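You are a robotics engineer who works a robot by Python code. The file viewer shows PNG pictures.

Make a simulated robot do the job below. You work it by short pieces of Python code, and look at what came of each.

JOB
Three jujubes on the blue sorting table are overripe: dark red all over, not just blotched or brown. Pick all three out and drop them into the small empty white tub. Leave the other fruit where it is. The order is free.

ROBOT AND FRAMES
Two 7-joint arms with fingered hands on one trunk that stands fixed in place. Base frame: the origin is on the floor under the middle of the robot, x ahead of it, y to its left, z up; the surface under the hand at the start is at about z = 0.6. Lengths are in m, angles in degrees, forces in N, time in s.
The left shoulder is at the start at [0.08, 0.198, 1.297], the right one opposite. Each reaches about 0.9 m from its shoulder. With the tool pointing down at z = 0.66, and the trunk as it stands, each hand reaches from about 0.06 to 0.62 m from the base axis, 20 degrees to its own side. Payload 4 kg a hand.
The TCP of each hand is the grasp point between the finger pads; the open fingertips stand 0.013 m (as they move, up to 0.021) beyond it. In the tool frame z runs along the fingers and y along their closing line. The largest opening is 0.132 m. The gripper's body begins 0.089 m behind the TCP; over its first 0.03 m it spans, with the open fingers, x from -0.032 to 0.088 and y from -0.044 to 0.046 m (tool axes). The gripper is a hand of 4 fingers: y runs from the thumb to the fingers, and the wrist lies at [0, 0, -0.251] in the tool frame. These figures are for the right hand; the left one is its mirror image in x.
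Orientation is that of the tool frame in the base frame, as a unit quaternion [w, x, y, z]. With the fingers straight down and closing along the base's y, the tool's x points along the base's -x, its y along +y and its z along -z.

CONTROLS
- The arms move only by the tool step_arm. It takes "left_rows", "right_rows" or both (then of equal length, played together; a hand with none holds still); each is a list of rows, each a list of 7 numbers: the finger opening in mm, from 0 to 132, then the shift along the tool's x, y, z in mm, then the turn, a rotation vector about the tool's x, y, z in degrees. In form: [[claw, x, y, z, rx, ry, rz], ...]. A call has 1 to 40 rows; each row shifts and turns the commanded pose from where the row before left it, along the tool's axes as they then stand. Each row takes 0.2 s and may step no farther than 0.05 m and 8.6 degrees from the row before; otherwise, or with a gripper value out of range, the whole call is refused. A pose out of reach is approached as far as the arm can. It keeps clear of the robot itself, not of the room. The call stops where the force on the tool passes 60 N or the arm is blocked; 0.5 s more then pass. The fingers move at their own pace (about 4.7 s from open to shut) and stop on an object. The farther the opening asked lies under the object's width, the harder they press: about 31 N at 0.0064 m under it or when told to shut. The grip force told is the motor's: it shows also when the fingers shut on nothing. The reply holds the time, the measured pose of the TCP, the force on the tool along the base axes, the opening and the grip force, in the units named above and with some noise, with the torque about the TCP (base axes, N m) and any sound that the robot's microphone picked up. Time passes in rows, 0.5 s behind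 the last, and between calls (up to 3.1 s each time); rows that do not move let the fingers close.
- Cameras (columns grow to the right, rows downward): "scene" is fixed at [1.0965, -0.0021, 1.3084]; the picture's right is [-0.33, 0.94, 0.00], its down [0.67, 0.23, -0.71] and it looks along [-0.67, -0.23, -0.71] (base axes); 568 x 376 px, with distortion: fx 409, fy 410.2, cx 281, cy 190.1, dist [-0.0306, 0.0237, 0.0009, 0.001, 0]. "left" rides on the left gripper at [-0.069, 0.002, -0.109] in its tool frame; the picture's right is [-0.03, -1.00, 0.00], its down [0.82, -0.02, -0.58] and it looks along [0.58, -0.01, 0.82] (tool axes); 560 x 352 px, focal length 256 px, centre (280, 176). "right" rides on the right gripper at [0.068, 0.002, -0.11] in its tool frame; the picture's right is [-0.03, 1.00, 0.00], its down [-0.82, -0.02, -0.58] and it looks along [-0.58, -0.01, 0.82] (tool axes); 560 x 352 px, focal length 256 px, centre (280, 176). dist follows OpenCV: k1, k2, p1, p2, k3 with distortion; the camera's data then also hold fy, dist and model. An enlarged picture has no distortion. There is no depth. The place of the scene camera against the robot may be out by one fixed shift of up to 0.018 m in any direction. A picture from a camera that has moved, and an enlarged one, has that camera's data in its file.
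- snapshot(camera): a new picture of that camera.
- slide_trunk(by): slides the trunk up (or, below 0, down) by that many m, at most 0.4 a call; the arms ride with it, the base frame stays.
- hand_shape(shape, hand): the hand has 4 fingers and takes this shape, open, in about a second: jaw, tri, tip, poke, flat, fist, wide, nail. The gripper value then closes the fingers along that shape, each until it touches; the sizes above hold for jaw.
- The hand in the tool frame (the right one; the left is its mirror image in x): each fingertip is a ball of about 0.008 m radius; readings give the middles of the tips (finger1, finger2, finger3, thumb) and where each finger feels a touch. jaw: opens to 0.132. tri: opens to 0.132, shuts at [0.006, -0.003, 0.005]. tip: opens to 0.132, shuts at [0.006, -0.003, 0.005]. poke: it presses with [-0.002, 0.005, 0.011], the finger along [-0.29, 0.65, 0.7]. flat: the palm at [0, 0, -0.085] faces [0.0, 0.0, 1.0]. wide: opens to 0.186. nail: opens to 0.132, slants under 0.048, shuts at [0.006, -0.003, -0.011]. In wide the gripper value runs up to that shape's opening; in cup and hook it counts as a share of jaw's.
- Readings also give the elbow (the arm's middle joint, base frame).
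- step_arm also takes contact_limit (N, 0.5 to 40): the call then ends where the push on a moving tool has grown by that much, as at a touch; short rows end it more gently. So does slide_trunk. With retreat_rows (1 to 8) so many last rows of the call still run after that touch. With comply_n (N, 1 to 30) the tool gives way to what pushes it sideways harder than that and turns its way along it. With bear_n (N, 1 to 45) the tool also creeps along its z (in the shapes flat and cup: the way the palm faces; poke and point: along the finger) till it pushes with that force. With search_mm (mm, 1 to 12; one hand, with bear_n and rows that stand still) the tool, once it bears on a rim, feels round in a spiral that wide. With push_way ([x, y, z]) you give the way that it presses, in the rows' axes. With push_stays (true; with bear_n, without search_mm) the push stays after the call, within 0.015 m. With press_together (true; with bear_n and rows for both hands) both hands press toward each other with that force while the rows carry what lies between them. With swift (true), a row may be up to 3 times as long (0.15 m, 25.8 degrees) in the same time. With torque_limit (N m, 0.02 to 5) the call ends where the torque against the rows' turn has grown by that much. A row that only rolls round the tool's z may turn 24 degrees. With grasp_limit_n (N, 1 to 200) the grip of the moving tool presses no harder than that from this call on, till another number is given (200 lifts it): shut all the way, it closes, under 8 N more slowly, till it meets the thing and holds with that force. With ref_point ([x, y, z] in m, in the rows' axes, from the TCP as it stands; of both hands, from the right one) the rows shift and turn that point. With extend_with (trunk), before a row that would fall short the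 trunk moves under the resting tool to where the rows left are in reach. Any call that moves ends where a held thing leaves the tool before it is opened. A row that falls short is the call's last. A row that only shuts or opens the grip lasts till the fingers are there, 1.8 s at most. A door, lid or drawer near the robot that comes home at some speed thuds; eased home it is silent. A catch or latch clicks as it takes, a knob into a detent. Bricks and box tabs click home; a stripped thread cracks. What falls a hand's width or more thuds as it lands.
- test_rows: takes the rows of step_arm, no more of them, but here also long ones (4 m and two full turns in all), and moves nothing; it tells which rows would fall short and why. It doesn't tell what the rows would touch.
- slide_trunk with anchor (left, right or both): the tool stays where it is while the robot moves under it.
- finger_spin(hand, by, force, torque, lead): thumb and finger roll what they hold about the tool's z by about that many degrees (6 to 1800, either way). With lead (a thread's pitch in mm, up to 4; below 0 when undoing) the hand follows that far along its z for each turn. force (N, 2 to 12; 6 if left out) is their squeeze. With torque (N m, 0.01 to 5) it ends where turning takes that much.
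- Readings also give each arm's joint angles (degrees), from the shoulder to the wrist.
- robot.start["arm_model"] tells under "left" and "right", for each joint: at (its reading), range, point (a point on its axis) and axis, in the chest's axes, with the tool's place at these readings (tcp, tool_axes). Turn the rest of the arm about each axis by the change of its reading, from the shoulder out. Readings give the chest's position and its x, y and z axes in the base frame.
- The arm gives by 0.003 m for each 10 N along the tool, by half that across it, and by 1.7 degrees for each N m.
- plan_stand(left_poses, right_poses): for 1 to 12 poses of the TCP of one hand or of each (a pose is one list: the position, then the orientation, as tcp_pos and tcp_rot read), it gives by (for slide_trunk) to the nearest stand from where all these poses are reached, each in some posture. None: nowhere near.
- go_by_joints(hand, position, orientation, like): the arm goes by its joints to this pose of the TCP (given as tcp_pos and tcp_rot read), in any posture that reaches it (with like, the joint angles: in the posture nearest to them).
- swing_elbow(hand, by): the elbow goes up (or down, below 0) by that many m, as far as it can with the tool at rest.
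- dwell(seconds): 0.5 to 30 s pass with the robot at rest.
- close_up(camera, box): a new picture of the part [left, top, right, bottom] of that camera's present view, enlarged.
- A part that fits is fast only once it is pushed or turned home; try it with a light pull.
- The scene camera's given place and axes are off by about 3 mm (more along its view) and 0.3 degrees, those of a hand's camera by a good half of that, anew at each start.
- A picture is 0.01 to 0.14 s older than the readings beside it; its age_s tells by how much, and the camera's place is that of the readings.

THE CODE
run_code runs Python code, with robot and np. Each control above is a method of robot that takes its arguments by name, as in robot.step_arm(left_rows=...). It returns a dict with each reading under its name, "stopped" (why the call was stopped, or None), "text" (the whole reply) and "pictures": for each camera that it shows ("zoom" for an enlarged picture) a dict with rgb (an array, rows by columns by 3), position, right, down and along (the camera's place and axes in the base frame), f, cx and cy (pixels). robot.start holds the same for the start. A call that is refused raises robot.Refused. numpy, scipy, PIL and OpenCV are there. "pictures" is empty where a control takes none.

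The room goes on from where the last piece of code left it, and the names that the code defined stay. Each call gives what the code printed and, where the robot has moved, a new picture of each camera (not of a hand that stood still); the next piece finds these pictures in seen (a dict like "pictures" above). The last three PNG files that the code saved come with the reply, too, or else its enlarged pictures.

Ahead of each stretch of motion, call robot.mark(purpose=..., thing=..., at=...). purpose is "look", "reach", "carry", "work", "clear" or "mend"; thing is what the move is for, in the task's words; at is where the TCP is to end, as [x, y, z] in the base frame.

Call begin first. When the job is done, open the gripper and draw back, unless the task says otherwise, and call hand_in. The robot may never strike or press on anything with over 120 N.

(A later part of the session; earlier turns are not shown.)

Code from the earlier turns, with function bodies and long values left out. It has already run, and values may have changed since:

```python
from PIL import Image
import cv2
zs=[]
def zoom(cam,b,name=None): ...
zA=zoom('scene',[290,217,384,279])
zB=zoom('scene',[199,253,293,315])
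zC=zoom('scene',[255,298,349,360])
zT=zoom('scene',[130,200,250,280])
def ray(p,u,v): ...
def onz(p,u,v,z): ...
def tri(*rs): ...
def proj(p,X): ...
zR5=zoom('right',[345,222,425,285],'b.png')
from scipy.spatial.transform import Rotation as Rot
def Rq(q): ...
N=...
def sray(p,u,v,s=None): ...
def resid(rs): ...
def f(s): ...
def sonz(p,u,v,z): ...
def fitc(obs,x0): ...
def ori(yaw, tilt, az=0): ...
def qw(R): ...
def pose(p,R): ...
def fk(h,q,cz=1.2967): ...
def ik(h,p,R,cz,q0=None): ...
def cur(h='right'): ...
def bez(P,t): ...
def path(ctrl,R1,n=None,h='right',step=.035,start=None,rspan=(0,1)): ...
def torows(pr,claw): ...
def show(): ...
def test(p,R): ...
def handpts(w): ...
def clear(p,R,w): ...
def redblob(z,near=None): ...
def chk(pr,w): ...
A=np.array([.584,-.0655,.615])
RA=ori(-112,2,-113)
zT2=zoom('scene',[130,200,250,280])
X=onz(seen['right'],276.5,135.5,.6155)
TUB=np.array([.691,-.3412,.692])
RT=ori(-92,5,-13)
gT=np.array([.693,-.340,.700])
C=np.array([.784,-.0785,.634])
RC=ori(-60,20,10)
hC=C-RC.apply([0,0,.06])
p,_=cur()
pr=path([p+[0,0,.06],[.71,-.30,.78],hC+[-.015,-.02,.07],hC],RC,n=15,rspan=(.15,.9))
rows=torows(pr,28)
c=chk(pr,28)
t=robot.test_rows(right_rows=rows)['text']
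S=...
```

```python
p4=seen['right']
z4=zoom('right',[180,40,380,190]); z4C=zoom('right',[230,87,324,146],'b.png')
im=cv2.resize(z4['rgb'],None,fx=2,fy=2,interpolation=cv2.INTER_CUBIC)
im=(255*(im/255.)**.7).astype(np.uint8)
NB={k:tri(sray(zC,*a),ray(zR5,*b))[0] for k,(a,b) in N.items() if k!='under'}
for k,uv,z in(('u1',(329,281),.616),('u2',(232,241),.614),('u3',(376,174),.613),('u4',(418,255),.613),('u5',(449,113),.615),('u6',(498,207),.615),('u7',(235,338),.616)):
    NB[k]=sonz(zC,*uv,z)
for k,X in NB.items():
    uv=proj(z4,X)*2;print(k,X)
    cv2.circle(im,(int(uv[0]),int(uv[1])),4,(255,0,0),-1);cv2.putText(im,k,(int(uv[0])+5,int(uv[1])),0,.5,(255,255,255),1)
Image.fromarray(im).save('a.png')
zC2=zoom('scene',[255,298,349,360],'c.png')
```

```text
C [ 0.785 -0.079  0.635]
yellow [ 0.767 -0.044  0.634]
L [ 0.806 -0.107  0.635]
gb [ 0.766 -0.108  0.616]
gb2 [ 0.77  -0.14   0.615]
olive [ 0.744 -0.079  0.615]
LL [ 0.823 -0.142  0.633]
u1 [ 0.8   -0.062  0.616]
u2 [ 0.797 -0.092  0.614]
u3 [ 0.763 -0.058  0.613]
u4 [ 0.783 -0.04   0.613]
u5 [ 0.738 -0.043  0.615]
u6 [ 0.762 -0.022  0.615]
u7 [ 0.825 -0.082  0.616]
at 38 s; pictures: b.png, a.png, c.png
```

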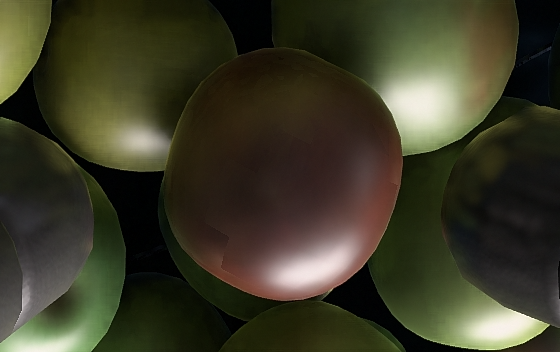

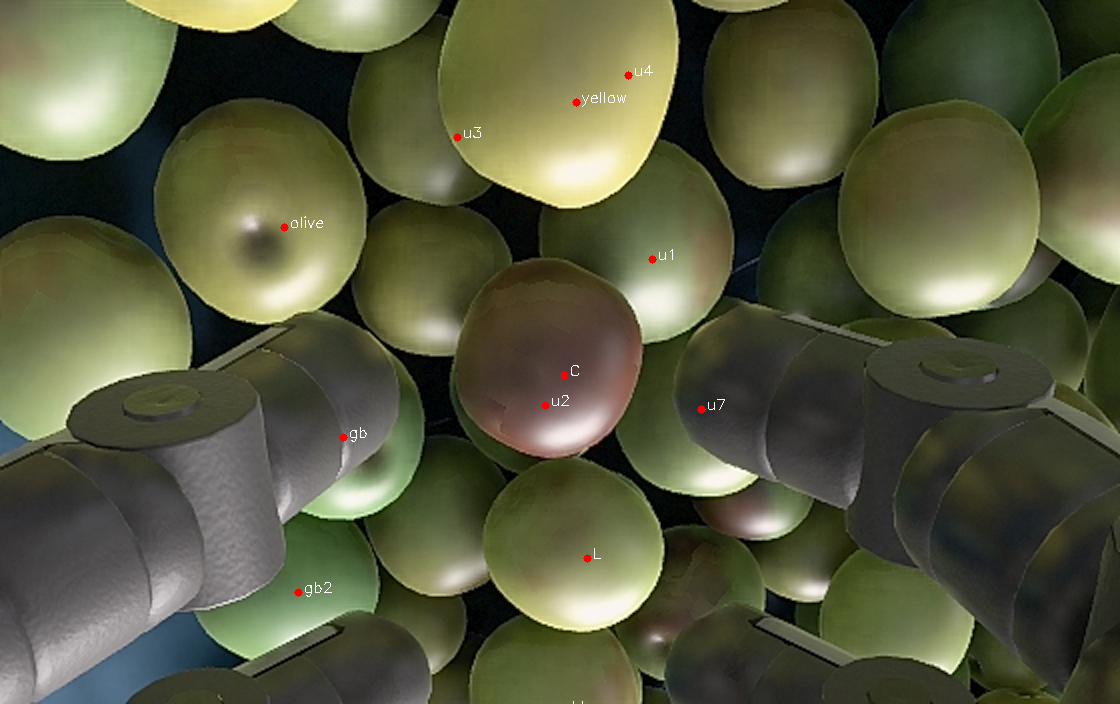

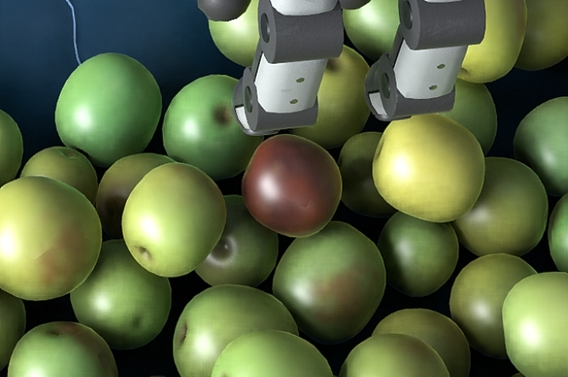

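```python
def col(z,u,v,r):
    yy,xx=np.indices(z['rgb'].shape[:2]);m=(xx-u)**2+(yy-v)**2<r*r;c=z['rgb'][m].astype(float)
    return np.median(c,0),np.percentile(c[:,1]/c[:,0],[10,50,90])
print('A',col(zA,283,192,36),'\nB',col(zB,284,181,40),'\nC',col(zC,292,185,42),'\nbrown',col(zs[1],235,280,22),col(zs[1],299,295,22))
def r4(u,v): return ray(z4,u/2+2.8*2.35,v/2-1.5*2.35)
print(tri(r4(547,357),sray(zC,292,185)),tri(r4(547,357),ray(zR5,234,194)),tri(r4(547,357),sray(zC,292,185),ray(zR5,234,194)))
def sph(u,v,rp,z=None):
    o,d=r4(u,v);zz=.615 if z is None else z
    for _ in range(3):
        X=o+d*(zz-o[2])/d[2];r=rp/2/z4['f']*((X-o)@z4['along'])
        if z is None: zz=.6+r
    return np.r_[X,r]
FR={'C':sph(547,357,95,.634),'L':sph(573,544,90,.635),'yellow':sph(558,78,120,.634),'u8':sph(432,278,80),'u1':sph(636,240,98),'u2':sph(533,388,84),'u7':sph(703,410,88),'gb':sph(327,420,98),'u9':sph(445,515,80),'olive':sph(260,211,103),'u10':sph(835,272,77),'hi':sph(940,208,98,.633)}
for k,v in FR.items(): print(k,v)
C=FR['C'][:3]
def fclear(p,R,w):
    H=handpts(w);X=p+R.apply(H[:,:3])
    return {k:round(1000*float((np.linalg.norm(X-v[:3],axis=1)-H[:,3]-v[3]).min()),1) for k,v in FR.items()}
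for yaw in(-50,-55,-60,-65):
  for t in(17,20):
    R=ori(yaw,t,10)
    for dz in(.003,.005):
        g=C-R.apply([0,0,dz])
        print(yaw,t,dz,[{k:v for k,v in fclear(g,R,w).items() if v<3} for w in(28,22,12,0)])
for t in(16,17,18,19,20): print(t,test(C-ori(-58,t,10).apply([0,0,.004]),ori(-58,t,10)))
```

```text
A (array([108.,  64.,  54.]), array([0.537, 0.633, 0.82 ])) 
B (array([99., 63., 54.]), array([0.581, 0.664, 0.842])) 
C (array([100.,  64.,  56.]), array([0.598, 0.675, 0.815])) 
brown (array([134., 103.,  68.]), array([0.758, 0.784, 0.864])) (array([99., 77., 52.]), array([0.767, 0.818, 0.949]))
(array([ 0.784, -0.077,  0.632]), [0.0013, 0.0013]) (array([ 0.785, -0.077,  0.632]), [0.0019, 0.0019]) (array([ 0.784, -0.078,  0.633]), [0.0023, 0.0008, 0.0017])
C [ 0.783 -0.075  0.634  0.014]
L [ 0.804 -0.104  0.635  0.015]
yellow [ 0.764 -0.041  0.634  0.015]
u8 [ 0.77  -0.077  0.612  0.012]
u1 [ 0.797 -0.058  0.616  0.016]
u2 [ 0.795 -0.088  0.614  0.014]
u7 [ 0.827 -0.08   0.616  0.016]
gb [ 0.763 -0.104  0.616  0.016]
u9 [ 0.791 -0.116  0.614  0.014]
olive [ 0.742 -0.077  0.615  0.015]
u10 [ 0.837 -0.05   0.613  0.013]
hi [ 0.831 -0.032  0.633  0.015]
-50 17 0.003 [{'yellow': 1.2, 'u8': -1.9, 'u1': 0.7, 'gb': -3.7, 'u9': 1.1, 'olive': -6.1}, {'L': 0.8, 'yellow': -0.3, 'u8': -2.8, 'u1': 0.3, 'u2': 2.8, 'gb': -1.7, 'u9': 1.5, 'olive': -4.3}, {'C': 0.9, 'L': -2.4, 'yellow': -2.1, 'u8': -3.1, 'u1': 0.3, 'u2': 0.2, 'gb': 1.5, 'olive': -1.1}, {'C': -2.2, 'L': -5.1, 'yellow': -3.4, 'u8': -1.6, 'u1': 1.8, 'u2': -1.7, 'olive': 2.7}]
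-50 17 0.005 [{'yellow': 0.8, 'u8': -0.3, 'u1': 2.5, 'gb': -2.6, 'u9': 2.6, 'olive': -5.1}, {'L': 1.0, 'yellow': -0.7, 'u8': -1.0, 'u1': 2.0, 'gb': -0.7, 'olive': -3.1}, {'C': 0.8, 'L': -2.1, 'yellow': -2.5, 'u8': -1.3, 'u1': 2.1, 'u2': 2.0, 'gb': 2.7, 'olive': 0.2}, {'C': -2.3, 'L': -4.8, 'yellow': -3.6, 'u8': 0.1, 'u2': 0.2}]
-50 20 0.003 [{'L': 2.8, 'yellow': 1.2, 'u8': -3.2, 'u1': 1.2, 'gb': -4.1, 'u9': 0.6, 'olive': -7.1}, {'L': 0.7, 'yellow': -0.3, 'u8': -3.9, 'u1': 0.6, 'u2': 2.4, 'gb': -2.2, 'u9': 1.2, 'olive': -5.3}, {'C': 0.9, 'L': -2.5, 'yellow': -2.1, 'u8': -4.0, 'u1': 0.5, 'u2': 0.0, 'gb': 1.0, 'olive': -2.2}, {'C': -2.2, 'L': -5.2, 'yellow': -3.5, 'u8': -2.2, 'u1': 1.6, 'u2': -1.6, 'olive': 1.4}]
-50 20 0.005 [{'yellow': 0.8, 'u8': -1.5, 'u1': 2.9, 'gb': -3.0, 'u9': 2.2, 'olive': -6.0}, {'L': 0.9, 'yellow': -0.7, 'u8': -2.2, 'u1': 2.4, 'gb': -1.1, 'u9': 2.7, 'olive': -4.2}, {'C': 0.8, 'L': -2.2, 'yellow': -2.5, 'u8': -2.3, 'u1': 2.3, 'u2': 1.8, 'gb': 2.2, 'olive': -1.1}, {'C': -2.3, 'L': -4.8, 'yellow': -3.7, 'u8': -0.6, 'u2': 0.3, 'olive': 2.7}]
-55 17 0.003 [{'u8': -1.5, 'u1': 0.2, 'gb': -5.7, 'u9': 2.3, 'olive': -6.1}, {'L': 1.9, 'yellow': 1.9, 'u8': -2.2, 'u1': -0.3, 'gb': -3.7, 'u9': 2.4, 'olive': -4.0}, {'C': 0.9, 'L': -1.5, 'yellow': -0.4, 'u8': -2.2, 'u1': -0.4, 'u2': 0.7, 'gb': -0.3, 'olive': -0.6}, {'C': -2.2, 'L': -4.5, 'yellow': -2.2, 'u8': -0.6, 'u1': 0.9, 'u2': -1.5}]
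-55 17 0.005 [{'u8': 0.1, 'u1': 2.0, 'gb': -4.6, 'olive': -4.9}, {'L': 2.1, 'yellow': 1.5, 'u8': -0.5, 'u1': 1.5, 'gb': -2.5, 'olive': -2.8}, {'C': 0.8, 'L': -1.2, 'yellow': -0.8, 'u8': -0.6, 'u1': 1.4, 'u2': 2.5, 'gb': 1.0, 'olive': 0.7}, {'C': -2.3, 'L': -4.3, 'yellow': -2.4, 'u8': 1.0, 'u1': 2.7, 'u2': 0.4}]
-55 20 0.003 [{'u8': -2.7, 'u1': 0.8, 'gb': -6.2, 'u9': 1.9, 'olive': -7.2}, {'L': 2.0, 'yellow': 1.9, 'u8': -3.3, 'u1': 0.1, 'gb': -4.1, 'u9': 2.0, 'olive': -5.2}, {'C': 0.9, 'L': -1.4, 'yellow': -0.4, 'u8': -3.1, 'u1': -0.2, 'u2': 0.5, 'gb': -0.7, 'olive': -1.8}, {'C': -2.2, 'L': -4.5, 'yellow': -2.3, 'u8': -1.1, 'u1': 0.9, 'u2': -1.5, 'olive': 2.0}]
-55 20 0.005 [{'u8': -1.1, 'u1': 2.6, 'gb': -5.0, 'olive': -6.0}, {'L': 2.3, 'yellow': 1.4, 'u8': -1.6, 'u1': 1.9, 'gb': -3.0, 'olive': -3.9}, {'C': 0.8, 'L': -1.0, 'yellow': -0.9, 'u8': -1.5, 'u1': 1.7, 'u2': 2.2, 'gb': 0.4, 'olive': -0.6}, {'C': -2.3, 'L': -4.1, 'yellow': -2.5, 'u8': 0.4, 'u1': 2.6, 'u2': 0.4}]
-60 17 0.003 [{'L': 1.7, 'u8': -0.9, 'u1': -0.1, 'gb': -7.5, 'olive': -5.5}, {'L': -0.4, 'u8': -1.4, 'u1': -0.8, 'gb': -5.4, 'olive': -3.3}, {'C': 0.9, 'L': -3.4, 'yellow': 1.3, 'u8': -1.3, 'u1': -1.0, 'u2': 1.3, 'gb': -1.8, 'olive': 0.2}, {'C': -2.2, 'L': -5.7, 'yellow': -1.0, 'u8': 0.5, 'u1': 0.2, 'u2': -1.2, 'gb': 2.3}]
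-60 17 0.005 [{'L': 1.9, 'u8': 0.7, 'u1': 1.7, 'gb': -6.4, 'olive': -4.2}, {'L': -0.2, 'u8': 0.2, 'u1': 1.1, 'gb': -4.1, 'olive': -2.0}, {'C': 0.8, 'L': -3.1, 'yellow': 0.9, 'u8': 0.3, 'u1': 0.8, 'gb': -0.5, 'olive': 1.5}, {'C': -2.3, 'L': -5.4, 'yellow': -1.4, 'u8': 1.9, 'u1': 1.9, 'u2': 0.7}]
-60 20 0.003 [{'L': 1.9, 'u8': -2.0, 'u1': 0.6, 'gb': -8.1, 'olive': -6.6}, {'L': -0.2, 'u8': -2.4, 'u1': -0.2, 'gb': -5.9, 'olive': -4.6}, {'C': 0.9, 'L': -3.3, 'yellow': 1.3, 'u8': -2.1, 'u1': -0.7, 'u2': 1.0, 'gb': -2.4, 'olive': -1.1}, {'C': -2.2, 'L': -5.6, 'yellow': -1.0, 'u8': -0.0, 'u1': 0.2, 'u2': -1.3, 'gb': 1.7, 'olive': 2.8}]
-60 20 0.005 [{'L': 2.2, 'u8': -0.4, 'u1': 2.3, 'gb': -6.8, 'olive': -5.5}, {'L': 0.1, 'u8': -0.8, 'u1': 1.6, 'gb': -4.7, 'olive': -3.3}, {'C': 0.8, 'L': -2.9, 'yellow': 0.9, 'u8': -0.5, 'u1': 1.2, 'u2': 2.7, 'gb': -1.1, 'olive': 0.2}, {'C': -2.3, 'L': -5.2, 'yellow': -1.4, 'u8': 1.4, 'u1': 2.0, 'u2': 0.6}]
-65 17 0.003 [{'L': -0.7, 'u8': -0.1, 'u1': -0.3, 'gb': -9.2, 'olive': -4.3}, {'L': -2.7, 'u8': -0.5, 'u1': -1.1, 'gb': -6.9, 'olive': -2.2}, {'C': 0.9, 'L': -5.2, 'yellow': 1.6, 'u8': -0.3, 'u1': -1.5, 'u2': 2.0, 'gb': -3.2, 'olive': 1.3}, {'C': -2.2, 'L': -6.6, 'yellow': -0.8, 'u8': 1.5, 'u1': -0.6, 'u2': -0.8, 'gb': 1.0}]
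-65 17 0.005 [{'L': -0.5, 'u8': 1.4, 'u1': 1.5, 'gb': -7.9, 'olive': -3.1}, {'L': -2.4, 'u8': 1.0, 'u1': 0.8, 'gb': -5.6, 'olive': -0.9}, {'C': 0.8, 'L': -4.9, 'yellow': 1.3, 'u8': 1.2, 'u1': 0.4, 'gb': -1.9, 'olive': 2.6}, {'C': -2.3, 'L': -6.3, 'yellow': -1.2, 'u8': 2.9, 'u1': 1.3, 'u2': 1.1, 'gb': 2.4}]
-65 20 0.003 [{'L': -0.6, 'u8': -1.1, 'u1': 0.5, 'gb': -9.7, 'olive': -5.6}, {'L': -2.5, 'u8': -1.5, 'u1': -0.4, 'gb': -7.5, 'olive': -3.4}, {'C': 0.9, 'L': -5.1, 'yellow': 1.8, 'u8': -1.0, 'u1': -1.1, 'u2': 1.6, 'gb': -3.8, 'olive': -0.0}, {'C': -2.2, 'L': -6.6, 'yellow': -0.7, 'u8': 1.1, 'u1': -0.4, 'u2': -1.0, 'gb': 0.3}]
-65 20 0.005 [{'L': -0.3, 'u8': 0.4, 'u1': 2.3, 'gb': -8.5, 'olive': -4.3}, {'L': -2.2, 'u8': 0.1, 'u1': 1.4, 'gb': -6.2, 'olive': -2.2}, {'C': 0.8, 'L': -4.7, 'yellow': 1.4, 'u8': 0.5, 'u1': 0.8, 'gb': -2.5, 'olive': 1.3}, {'C': -2.3, 'L': -6.1, 'yellow': -1.1, 'u8': 2.5, 'u1': 1.4, 'u2': 0.9, 'gb': 1.7}]
16 right hand would fall short: row 1 (row 1: the arm is stretched; short by 0.006 m and 1.0 degrees; the last pose is in reach with the trunk moved by -0.05 m; with extend_with the robot looks for a place from which the rows are in 
17 every row is in reach
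18 every row is in reach
19 every row is in reach
20 every row is in reach
at 38 s; pictures: scene
```

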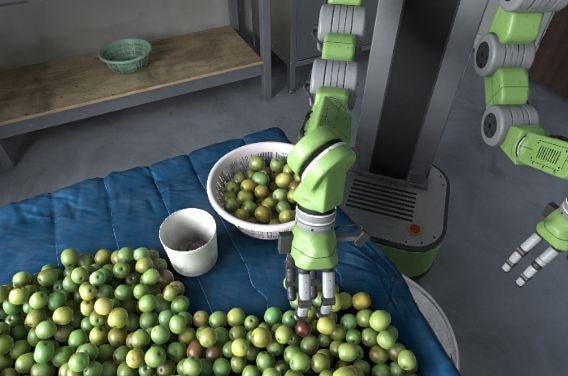

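```python
Fm=np.array([v for k,v in FR.items() if k!='C']);Hs={w:handpts(w) for w in(15,8,0,-3)}
def pen(g,R):
    out=[]
    for w,H in Hs.items():
        X=g+R.apply(H[:,:3]);out.append((np.linalg.norm(X[:,None]-Fm[None,:,:3],axis=2)-H[:,3:4]-Fm[None,:,3]).min(0))
    return np.min(out,0)*1000
res=[]
for yaw in range(-110,60,5):
    best=None
    for side in(-12,-6,0,6,12):
        t=np.hypot(17.5,side);az=10+np.degrees(np.arctan2(side,17.5));R=ori(yaw,t,az)
        pp=pen(C-R.apply([0,0,.005]),R);sc=(np.minimum(pp,0)**2).sum()
        if best is None or sc<best[0]: best=(round(sc,1),yaw,side,pp.round(0))
    print(best)
print([k for k in FR if k!='C'])
```

```text
(np.float64(263.0), -110, 0, array([-10., -12.,  -1.,  -0.,   1.,  15.,  -3.,   5.,   1.,  25.,  21.]))
(np.float64(265.2), -105, 0, array([-11., -11.,  -1.,  -1.,   1.,  16.,  -4.,   6.,   3.,  25.,  21.]))
(np.float64(239.7), -100, -12, array([ -9., -12.,   3.,  -4.,   4.,  16.,  -4.,  10.,   5.,  24.,  19.]))
(np.float64(207.9), -95, -12, array([ -9., -10.,   4.,  -4.,   4.,  17.,  -4.,  11.,   7.,  24.,  18.]))
(np.float64(176.3), -90, -12, array([-9., -8.,  3., -4.,  4., 18., -4., 11.,  8., 25., 17.]))
(np.float64(138.8), -85, -12, array([-8., -7.,  2., -4.,  4., 17., -4., 11.,  6., 26., 17.]))
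(np.float64(102.8), -80, -12, array([-7., -5.,  1., -4.,  4., 15., -3., 10.,  4., 27., 17.]))
(np.float64(71.6), -75, -12, array([-6., -4.,  0., -4.,  4., 14., -2., 10.,  2., 28., 17.]))
(np.float64(50.6), -70, -12, array([-5., -2., -1., -4.,  4., 13., -1., 10.,  1., 29., 18.]))
(np.float64(38.4), -65, -6, array([-6., -1., -0., -2.,  2., 11., -1.,  7.,  1., 31., 20.]))
(np.float64(31.8), -60, -6, array([-5., -2., -1., -1.,  2., 11.,  0.,  7., -0., 33., 22.]))
(np.float64(30.8), -55, -6, array([-4., -3., -2., -1.,  2., 10.,  2.,  6., -1., 32., 23.]))
(np.float64(43.2), -50, 6, array([-5., -3., -1.,  4., -2.,  9., -0.,  2., -1., 30., 28.]))
(np.float64(61.0), -45, 6, array([-6., -4., -1.,  5., -2.,  9.,  2.,  2., -1., 29., 28.]))
(np.float64(81.3), -40, 6, array([-7., -5., -2.,  5., -2.,  9.,  4.,  2., -1., 28., 27.]))
(np.float64(108.6), -35, 6, array([-8., -6., -2.,  6., -2., 10.,  4.,  3., -1., 27., 25.]))
(np.float64(143.4), -30, 12, array([-9., -7., -3.,  6., -4., 10.,  1.,  1., -0., 27., 25.]))
(np.float64(176.9), -25, 12, array([-10.,  -8.,  -3.,   6.,  -3.,  11.,  -1.,   2.,   0.,  26.,  24.]))
(np.float64(226.1), -20, 12, array([-11.,  -8.,  -3.,   5.,  -3.,  11.,  -3.,   3.,   1.,  26.,  23.]))
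(np.float64(271.0), -15, 12, array([-13.,  -8.,  -4.,   5.,  -3.,  11.,  -4.,   4.,   2.,  26.,  22.]))
(np.float64(298.2), -10, 6, array([-13., -10.,  -4.,   3.,  -0.,  12.,  -5.,   8.,   4.,  26.,  21.]))
(np.float64(307.1), -5, 6, array([-13., -10.,  -4.,   3.,   0.,  11.,  -6.,  10.,   5.,  26.,  21.]))
(np.float64(276.7), 0, 0, array([-11., -11.,  -3.,   1.,   3.,  12.,  -6.,  13.,   5.,  26.,  20.]))
(np.float64(231.0), 5, 0, array([-10., -10.,  -3.,   1.,   3.,  11.,  -6.,  14.,   5.,  26.,  20.]))
(np.float64(176.0), 10, 0, array([-8., -8., -2.,  0.,  4., 11., -6., 13.,  5., 27., 20.]))
(np.float64(120.7), 15, -6, array([-5., -8., -4., -2.,  6., 11., -5., 12.,  4., 27., 20.]))
(np.float64(71.1), 20, -6, array([-3., -5., -4., -2.,  6., 11., -4., 10.,  3., 28., 21.]))
(np.float64(37.0), 25, -6, array([-1., -2., -4., -2.,  7., 10., -3.,  9.,  1., 28., 22.]))
(np.float64(29.0), 30, 0, array([-1., -1., -4., -0.,  5.,  9., -4.,  7.,  1., 29., 24.]))
(np.float64(29.6), 35, 6, array([-1., -1., -4.,  1.,  3.,  9., -4.,  4.,  0., 29., 25.]))
(np.float64(33.2), 40, 12, array([-2., -1., -4.,  2., -0.,  9., -4.,  2.,  0., 28., 26.]))
(np.float64(52.7), 45, 12, array([-4., -3., -4.,  3., -1.,  9., -3.,  1., -1., 27., 26.]))
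(np.float64(88.7), 50, 12, array([-7., -5., -4.,  3., -2., 10., -2.,  1., -1., 27., 26.]))
(np.float64(134.6), 55, 12, array([-9., -6., -4.,  3., -2., 11., -1.,  1., -1., 26., 25.]))
['L', 'yellow', 'u8', 'u1', 'u2', 'u7', 'gb', 'u9', 'olive', 'u10', 'hi']
at 38 s; pictures: none, as the robot has not moved
```

```python
C=np.array([.7835,-.076,.633]);RC=ori(-57,18,1)
gC=C-RC.apply([0,0,.0045])
robot.mark(purpose='reach',thing='overripe jujube in the heap',at=gC.tolist())
print(test(gC,RC))
S=robot.step_arm(right_rows=torows(path([gC-RC.apply([0,0,.02])],RC,n=5),16));show()
z5=zoom('right',[180,70,380,220])
im=cv2.resize(z5['rgb'],None,fx=2,fy=2,interpolation=cv2.INTER_CUBIC);im=(255*(im/255.)**.65).astype(np.uint8)
p,R=cur()
for X in [C]+[p+R.apply(t) for t in S['right_fingertips']]:
    uv=proj(z5,X)*2;r=(.0138 if X is C else .008)*2*z5['f']/((X-z5['position'])@z5['along']);print(uv,r)
    cv2.circle(im,(int(uv[0]),int(uv[1])),int(r),(255,0,0),1)
Image.fromarray(im).save('a.png')
```

```text
every row is in reach
stopped None
time: 39.0
right_tcp_pos: [0.7756, -0.0756, 0.6564]
right_tcp_rot: [0.138, 0.471, 0.868, 0.079]
right_contact_force: [-0.2, -0.2, 0.1]
right_torque: [-0.02, 0.02, -0.02]
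right_gripper_width: 0.0158
right_gripper_force: 0.0
right_shape: tip
right_fingertips: [[0.0188, 0.0156, 0.005], [-0.0172, 0.0156, 0.0053], [-0.0182, -0.0165, 0.0053], [0.0188, -0.017, 0.0048]]
right_joint angles: [-11.0, 64.4, 0.4, 31.6, 148.9, 93.5, 130.2]
right_elbow: [0.3935, -0.1372, 0.897]
right joints allow a turn about the tool's z of: [40.0, -300.0]
trunk travel left (down, up): [-0.419, 0.421]
chest position: [0.004, 0.0009, 1.0097]
[554.774 337.542] 110.4547752765781
[703.034 255.248] 78.3943275467346
[689.841 534.906] 66.91475556468741
[422.706 546.793] 66.41027922951918
[384.209 263.536] 78.16574788524795
at 39 s; pictures: scene, right, a.png
```

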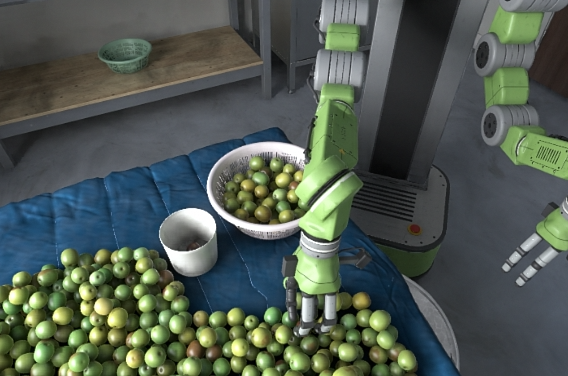

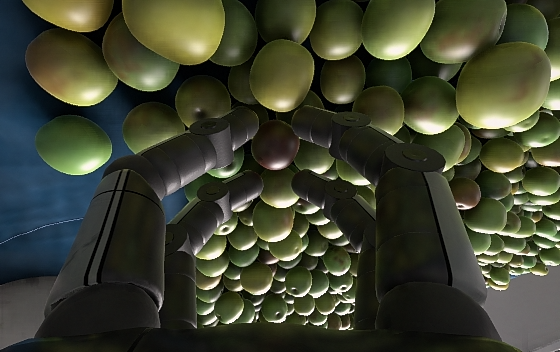

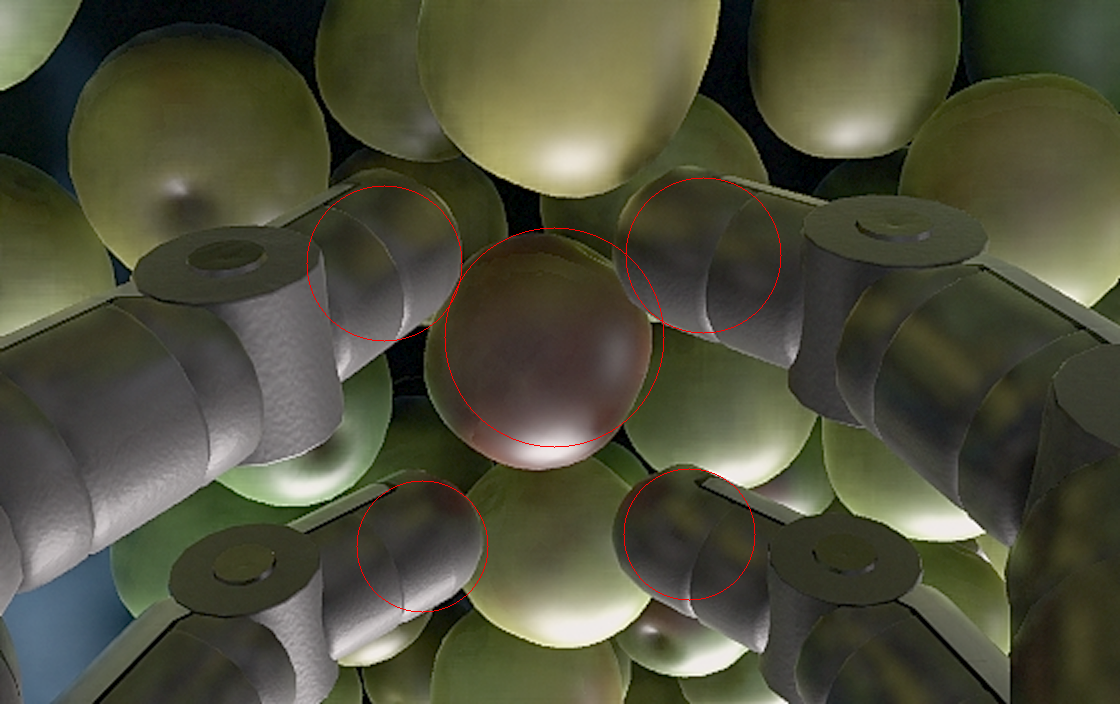

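```python
r5=ray(z5,(538+6)/2,(351+3)/2)
print(tri(r5,sray(zC,292,185)),tri(r5,sray(zC,292,185),ray(zR5,234,194)))
o,d=r5;C=o+d*(.6335-o[2])/d[2];print(C)
gC=C-RC.apply([0,0,.0045])
S=robot.step_arm(right_rows=torows(path([gC-RC.apply([0,0,.016]),gC],RC,n=5),16),contact_limit=4);show()
z6=zoom('right',[180,80,380,230])
im=cv2.resize(z6['rgb'],None,fx=2,fy=2,interpolation=cv2.INTER_CUBIC);im=(255*(im/255.)**.65).astype(np.uint8)
p,R=cur()
X=p+R.apply([0,0,.005]);uv=proj(z6,X)*2;r=.0138*2*z6['f']/((X-z6['position'])@z6['along'])
cv2.circle(im,(int(uv[0]-6),int(uv[1]-3)),int(r),(255,0,0),1)
Image.fromarray(im).save('a.png');print(gC)
```

```text
(array([ 0.784, -0.079,  0.633]), [0.0001, 0.0001]) (array([ 0.784, -0.079,  0.634]), [0.0011, 0.0003, 0.0011])
[ 0.783 -0.078  0.633]
stopped None
time: 40.5
right_tcp_pos: [0.7821, -0.0812, 0.6381]
right_tcp_rot: [0.137, 0.471, 0.868, 0.077]
right_contact_force: [-0.6, 0.1, 2.9]
right_torque: [-0.02, 0.02, 0.02]
right_gripper_width: 0.0161
right_gripper_force: 0.1
right_shape: tip
right_fingertips: [[0.0188, 0.0156, 0.005], [-0.0172, 0.0156, 0.0053], [-0.018, -0.0156, 0.0045], [0.0188, -0.017, 0.0048]]
right_touch: [[0.0141, 0.014, 0.0139], -, [-0.0164, -0.0256, 0.0047], [0.0178, -0.017, 0.0112]]
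right_joint angles: [-10.6, 71.4, -6.2, 24.2, 152.3, 84.8, 133.7]
right_elbow: [0.4001, -0.1346, 0.918]
right joints allow a turn about the tool's z of: [30.0, -310.0]
trunk travel left (down, up): [-0.419, 0.421]
chest position: [0.0035, 0.001, 1.0098]
[ 0.782 -0.078  0.638]
at 41 s; pictures: scene, right, a.png
```

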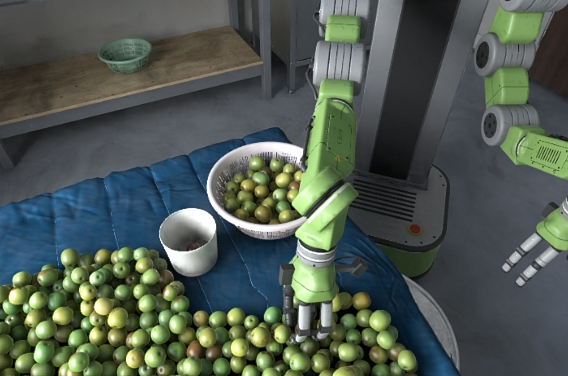

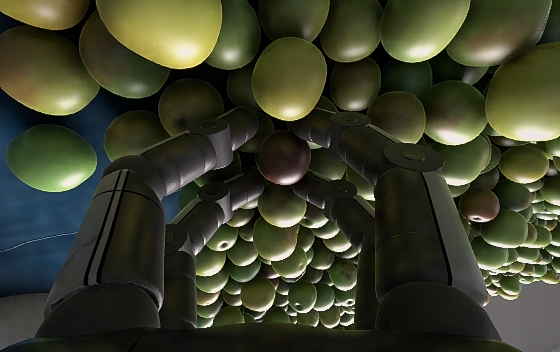

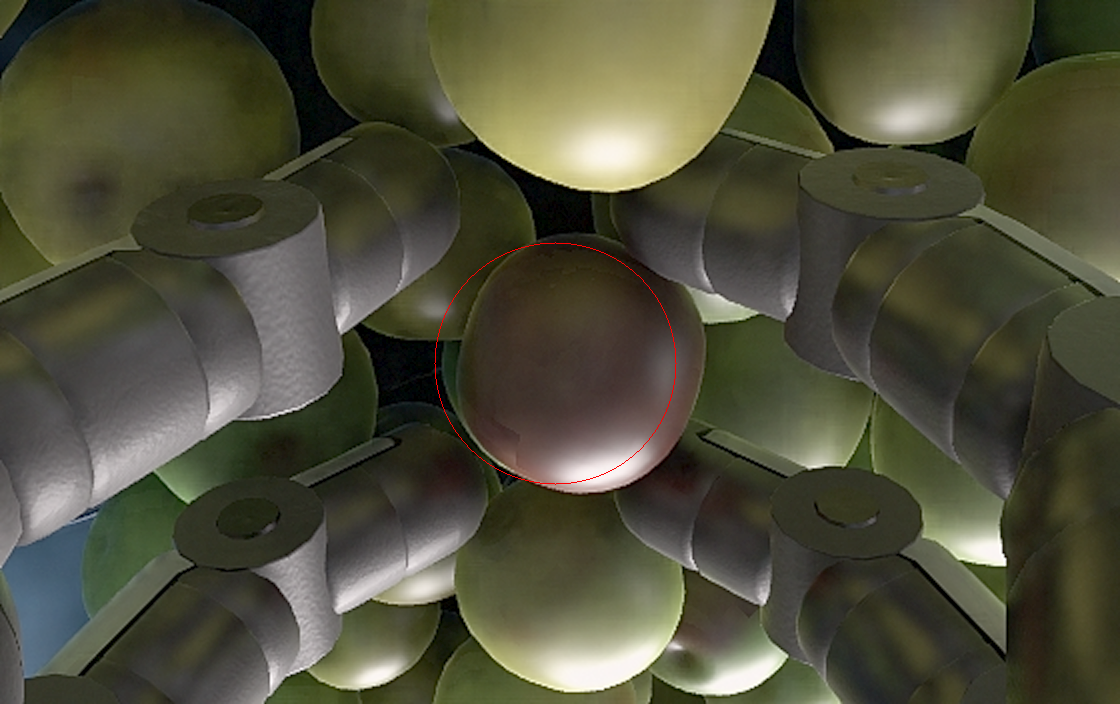

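```python
zX=zoom('right',[432,175,526,234],'b.png');print(col(zX,275,175,70),col(z4C,283,174,100))
S=robot.step_arm(right_rows=[[0,.3,2,0,0,0,0],[0,0,0,0,0,0,0],[0,0,0,0,0,0,0],[0,0,0,0,0,0,0]],grasp_limit_n=8);show()
z6=zoom('right',[180,80,380,230])
im=cv2.resize(z6['rgb'],None,fx=2,fy=2,interpolation=cv2.INTER_CUBIC);Image.fromarray((255*(im/255.)**.65).astype(np.uint8)).save('a.png')
```

```text
(array([60., 50., 26.]), array([0.765, 0.814, 0.943])) (array([49., 35., 26.]), array([0.66 , 0.719, 0.816]))
stopped None
time: 42.2
right_tcp_pos: [0.7813, -0.078, 0.6368]
right_tcp_rot: [0.137, 0.471, 0.868, 0.077]
right_contact_force: [-0.2, -0.6, -0.1]
right_mean force: [0.27, 0.0, 0.12]
right_torque: [0.02, 0.01, 0.01]
right_gripper_width: 0.0
right_gripper_force: 7.7
right_shape: tip
right_fingertips: [[0.0178, 0.0057, 0.0056], [-0.0177, 0.0093, 0.0043], [-0.0179, -0.0031, 0.0038], [0.0177, -0.005, 0.0044]]
right_touch: [-, -, [-0.016, 0.0012, 0.0029], -]
right_joint angles: [-10.7, 78.5, -8.8, 13.1, 155.1, 76.6, 137.2]
right_elbow: [0.4095, -0.1357, 0.9522]
right joints allow a turn about the tool's z of: [0.0, 0.0]
trunk travel left (down, up): [-0.419, 0.421]
chest position: [0.0026, 0.0003, 1.0109]
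at 42 s; pictures: scene, right, b.png, a.png
```

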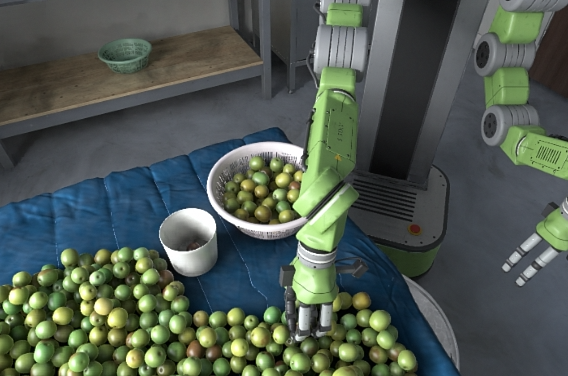

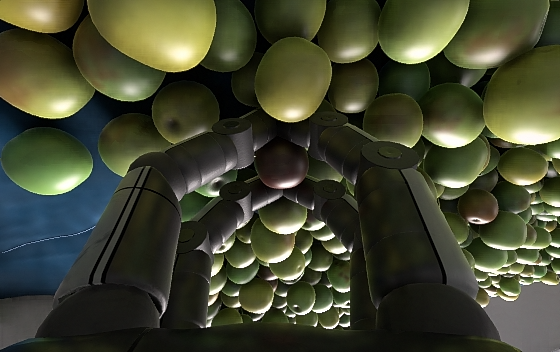

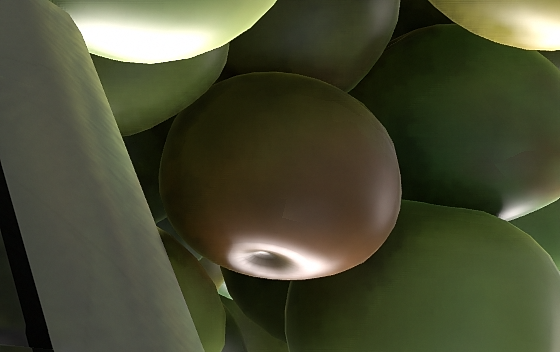

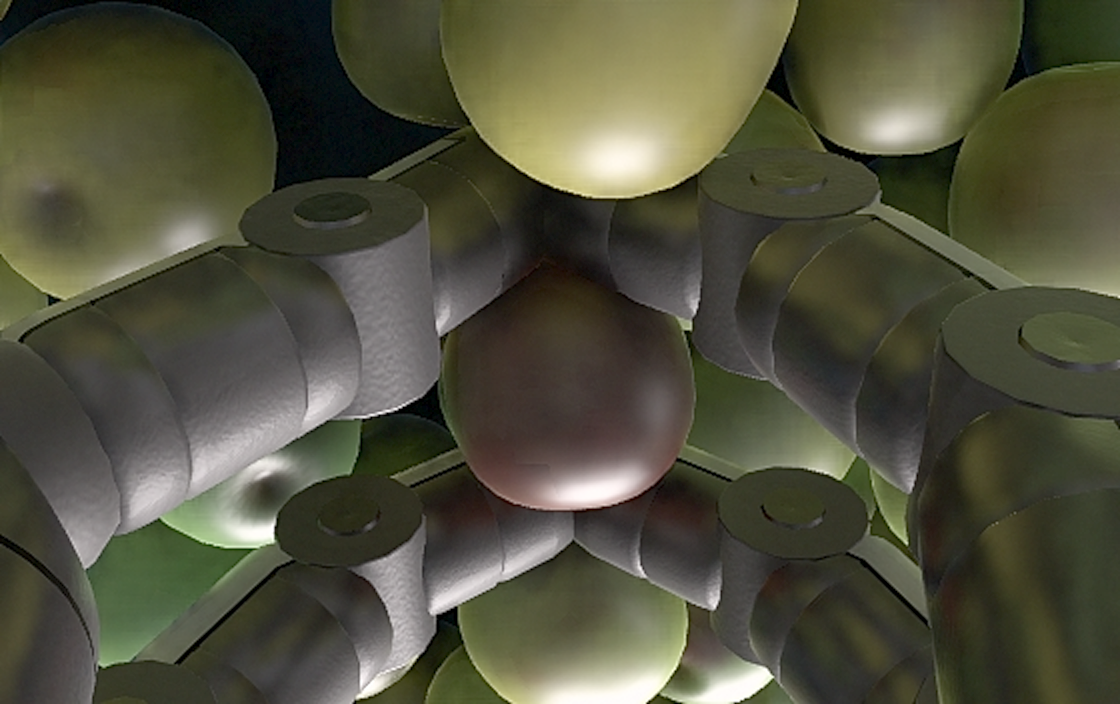

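```python
p,R=cur()
up=p+np.array([-.012,0,.045])
robot.mark(purpose='carry',thing='overripe jujube to the small white tub',at=gT.tolist())
S=robot.step_arm(right_rows=torows(path([up],RC,n=6),0));show()
z6=zoom('right',[180,80,380,230])
im=cv2.resize(z6['rgb'],None,fx=2,fy=2,interpolation=cv2.INTER_CUBIC);Image.fromarray((255*(im/255.)**.65).astype(np.uint8)).save('a.png')
```

```text
stopped None
time: 44.0
right_tcp_pos: [0.7711, -0.0776, 0.683]
right_tcp_rot: [0.137, 0.471, 0.868, 0.078]
right_contact_force: [-0.2, 0.5, 0.7]
right_torque: [0.01, -0.02, 0.01]
right_gripper_width: 0.0
right_gripper_force: 7.6
right_shape: tip
right_fingertips: [[0.0178, 0.0057, 0.0056], [-0.0177, 0.0093, 0.0043], [-0.0179, -0.0031, 0.0038], [0.0177, -0.005, 0.0044]]
right_touch: [-, -, [-0.0163, 0.0008, 0.002], -]
right_joint angles: [-10.9, 62.6, 1.5, 38.8, 145.1, 102.3, 125.8]
right_elbow: [0.3886, -0.1358, 0.891]
right joints allow a turn about the tool's z of: [40.0, -300.0]
trunk travel left (down, up): [-0.419, 0.421]
chest position: [0.0025, 0.0002, 1.0104]
at 44 s; pictures: scene, right, a.png
```

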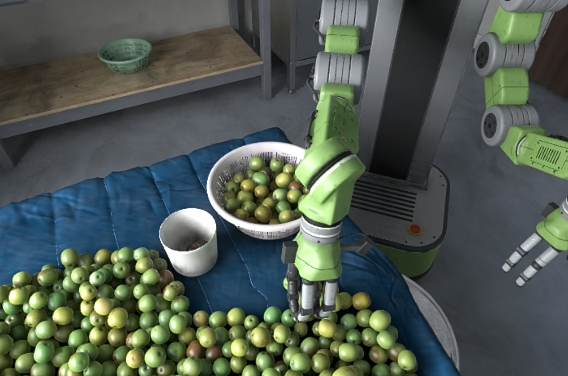

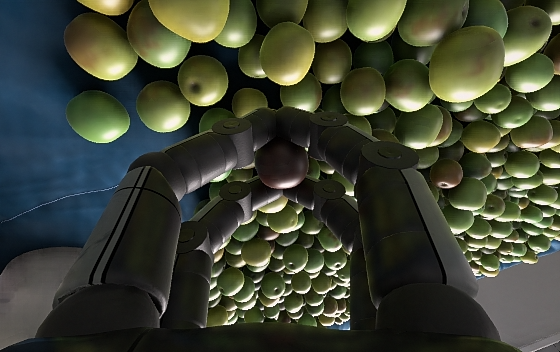

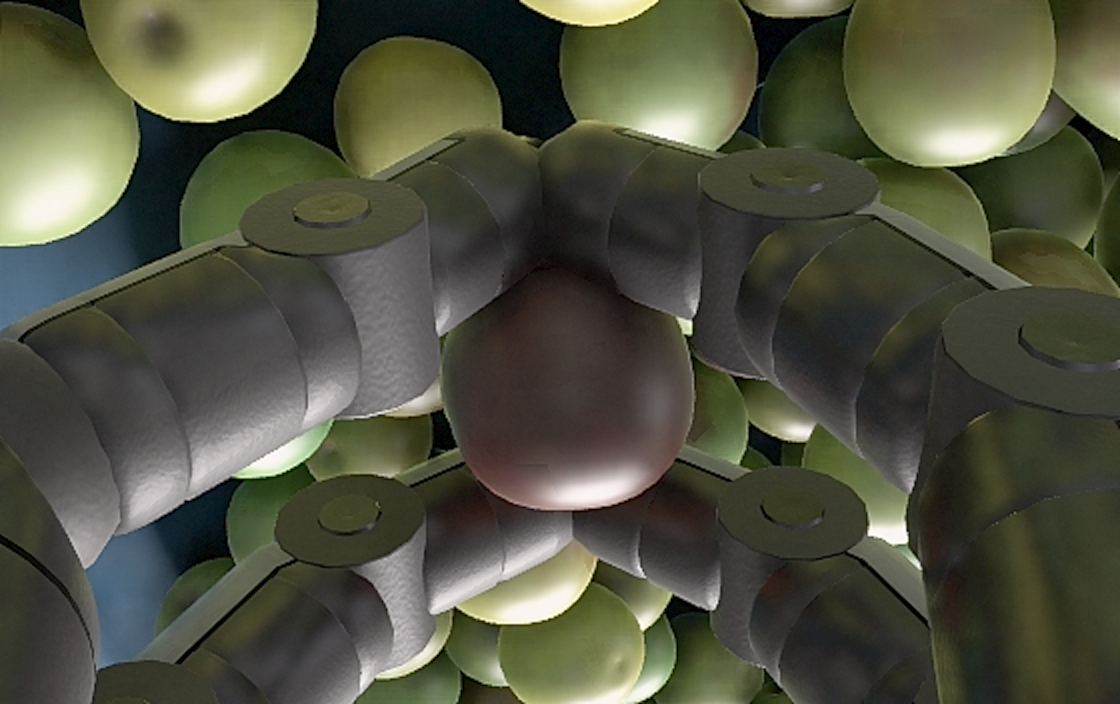

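```python
RT=ori(-80,6,-13);gT=np.array([.692,-.3405,.702])
p,_=cur()
pr=path([p+[-.015,-.01,.06],[.73,-.2,.77],[.693,-.34,.775],gT+[0,0,.04],gT],RT,n=17,rspan=(0,.8))
rows=torows(pr,0);c=chk(pr,3);print(c,clear(gT,RT,22))
t=robot.test_rows(right_rows=rows)['text'];print(t)
if t.startswith('every') and c[:2].min()>.007:
    robot.mark(purpose='carry',thing='overripe jujube to the small white tub',at=gT.tolist())
    S=robot.step_arm(right_rows=rows);show()
```

```text
[0.035 0.021 0.665] (np.float64(0.0291), np.float64(0.0158), np.float64(0.6865))
every row is in reach
right fingertips at the last pose, as now bent (base frame): [[0.696, -0.322, 0.696], [0.705, -0.357, 0.699], [0.693, -0.359, 0.698], [0.685, -0.324, 0.696]]
stopped None
time: 47.8
right_tcp_pos: [0.6938, -0.3432, 0.7022]
right_tcp_rot: [0.044, 0.643, 0.765, 0.021]
right_contact_force: [0.1, 0.1, -0.8]
right_torque: [-0.02, 0.0, 0.0]
right_gripper_width: 0.0
right_gripper_force: 8.1
right_shape: tip
right_fingertips: [[0.0178, 0.0057, 0.0056], [-0.0177, 0.0093, 0.0043], [-0.0179, -0.0031, 0.0038], [0.0177, -0.005, 0.0044]]
right_touch: [-, -, [-0.0161, 0.0008, 0.0028], -]
right_joint angles: [13.3, 53.9, 13.7, 43.1, 131.3, 132.5, 108.2]
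right_elbow: [0.379, -0.2648, 0.8798]
right joints allow a turn about the tool's z of: [60.0, -290.0]
trunk travel left (down, up): [-0.419, 0.421]
chest position: [0.0028, -0.0, 1.0096]
at 48 s; pictures: scene, right
```

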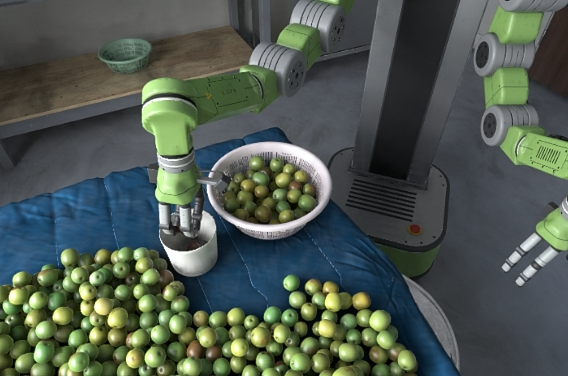

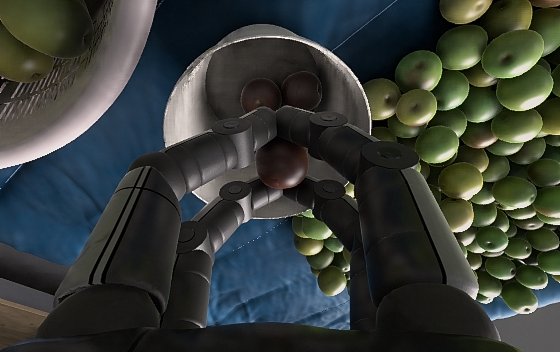

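```python
end=np.array([.665,-.335,.83])
robot.mark(purpose='clear',thing='overripe jujube in the small white tub',at=end.tolist())
S=robot.step_arm(right_rows=[[22,0,0,0,0,0,0]]);show()
z=zoom('right',[160,20,400,230]);Image.fromarray((255*(z['rgb']/255.)**.7).astype(np.uint8)).save('a.png')
p,_=cur()
rows=torows(path([p+[0,0,.07],end],RT,n=9),80)
for r in rows[:2]: r[0]=22
if not S.get('right_touch'):
    S=robot.step_arm(right_rows=rows);show()
z0b=zoom('scene',[220,220,420,353])
Image.fromarray(np.hstack([zs[0]['rgb'],z0b['rgb']])).save('b.png')
zT3=zoom('scene',[130,200,250,280]);Image.fromarray(np.hstack([zT['rgb'],zT3['rgb']])).save('c.png')
```

```text
stopped None
time: 49.1
right_tcp_pos: [0.6934, -0.3429, 0.7021]
right_tcp_rot: [0.044, 0.643, 0.765, 0.021]
right_contact_force: [1.0, 0.0, 0.0]
right_mean force: [0.01, -0.12, -0.25]
right_torque: [0.02, 0.04, 0.02]
right_gripper_width: 0.0231
right_gripper_force: 0.0
right_shape: tip
right_fingertips: [[0.0185, 0.0233, 0.0066], [-0.0179, 0.0228, 0.0054], [-0.0182, -0.0188, 0.0044], [0.0182, -0.0192, 0.0049]]
right_touch: [[0.0127, 0.0208, 0.0043], [-0.0137, 0.0205, 0.0042], -, -]
right_joint angles: [13.3, 53.7, 13.8, 43.2, 131.2, 132.6, 108.1]
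right_elbow: [0.3778, -0.2676, 0.8784]
right joints allow a turn about the tool's z of: [60.0, -290.0]
trunk travel left (down, up): [-0.419, 0.421]
chest position: [0.0027, 0.0001, 1.0096]
at 50 s; pictures: scene, right, a.png, b.png, c.png
```

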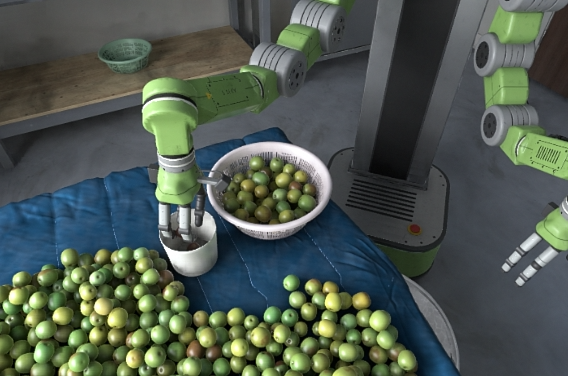

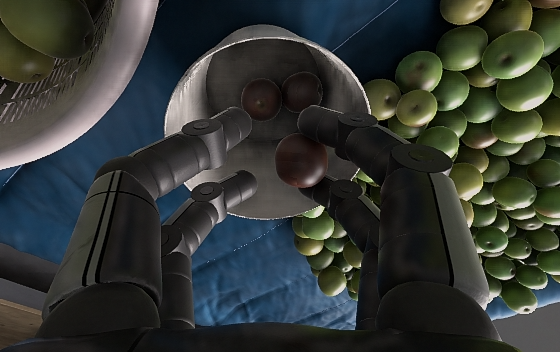

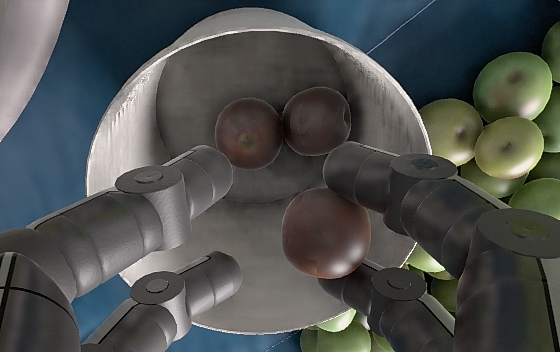

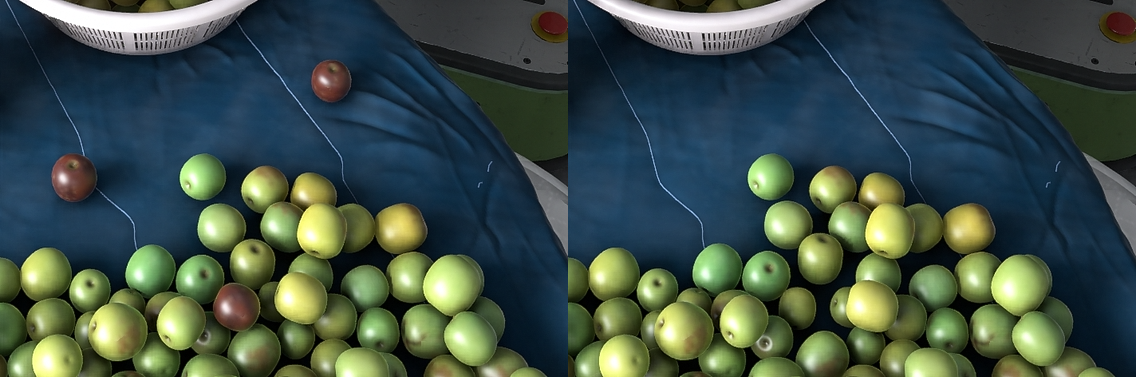

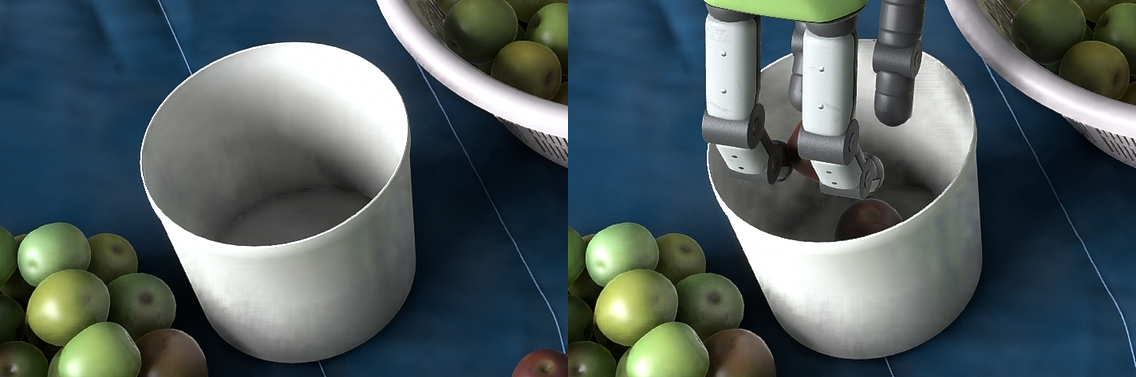

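```python
p,R=cur();yh=R.apply([0,1,0]);yh[2]=0;yh/=np.linalg.norm(yh)
n=12;ws=np.linspace(23,90,n+1)
Pp=[]
for i,w in enumerate(ws):
    u=i/n;k=min(1,u/.3)
    tgt=np.r_[TUB[:2],0]-yh*(w/2000-.002);q=p*(1-k)+tgt*k;q[2]=p[2]+.018*k+.006*u;Pp.append(q)
Pp=np.array(Pp);Rs=Rot.concatenate([R]*(n+1))
rows=torows((Pp,Rs),0)
for r,w in zip(rows,ws[1:]): r[0]=float(w)
c=np.min([clear(q,R,w) for q,w in zip(Pp,ws)],0);print(c)
if c[:2].min()>.006:
    robot.mark(purpose='mend',thing='overripe jujube stuck between two fingers',at=Pp[-1].tolist())
    S=robot.step_arm(right_rows=rows);show()
```

```text
[0.013 0.012 0.687]
stopped None
time: 52.5
right_tcp_pos: [0.6476, -0.3482, 0.7249]
right_tcp_rot: [0.044, 0.643, 0.765, 0.021]
right_contact_force: [0.2, 0.0, -0.2]
right_torque: [0.04, -0.01, 0.01]
right_gripper_width: 0.092
right_gripper_force: 0.1
right_shape: tip
right_fingertips: [[0.0183, 0.0573, 0.0057], [-0.0183, 0.0576, 0.0054], [-0.0183, -0.0518, 0.0064], [0.0184, -0.0523, 0.0055]]
right_touch: [[0.0125, 0.0545, 0.0049], [-0.0128, 0.0546, 0.005], -, -]
right_joint angles: [14.9, 39.0, 31.7, 48.9, 118.0, 150.3, 93.1]
right_elbow: [0.3439, -0.2674, 0.8589]
right joints allow a turn about the tool's z of: [90.0, -280.0]
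trunk travel left (down, up): [-0.419, 0.421]
chest position: [0.0025, 0.0001, 1.0096]
at 53 s; pictures: scene, right
```

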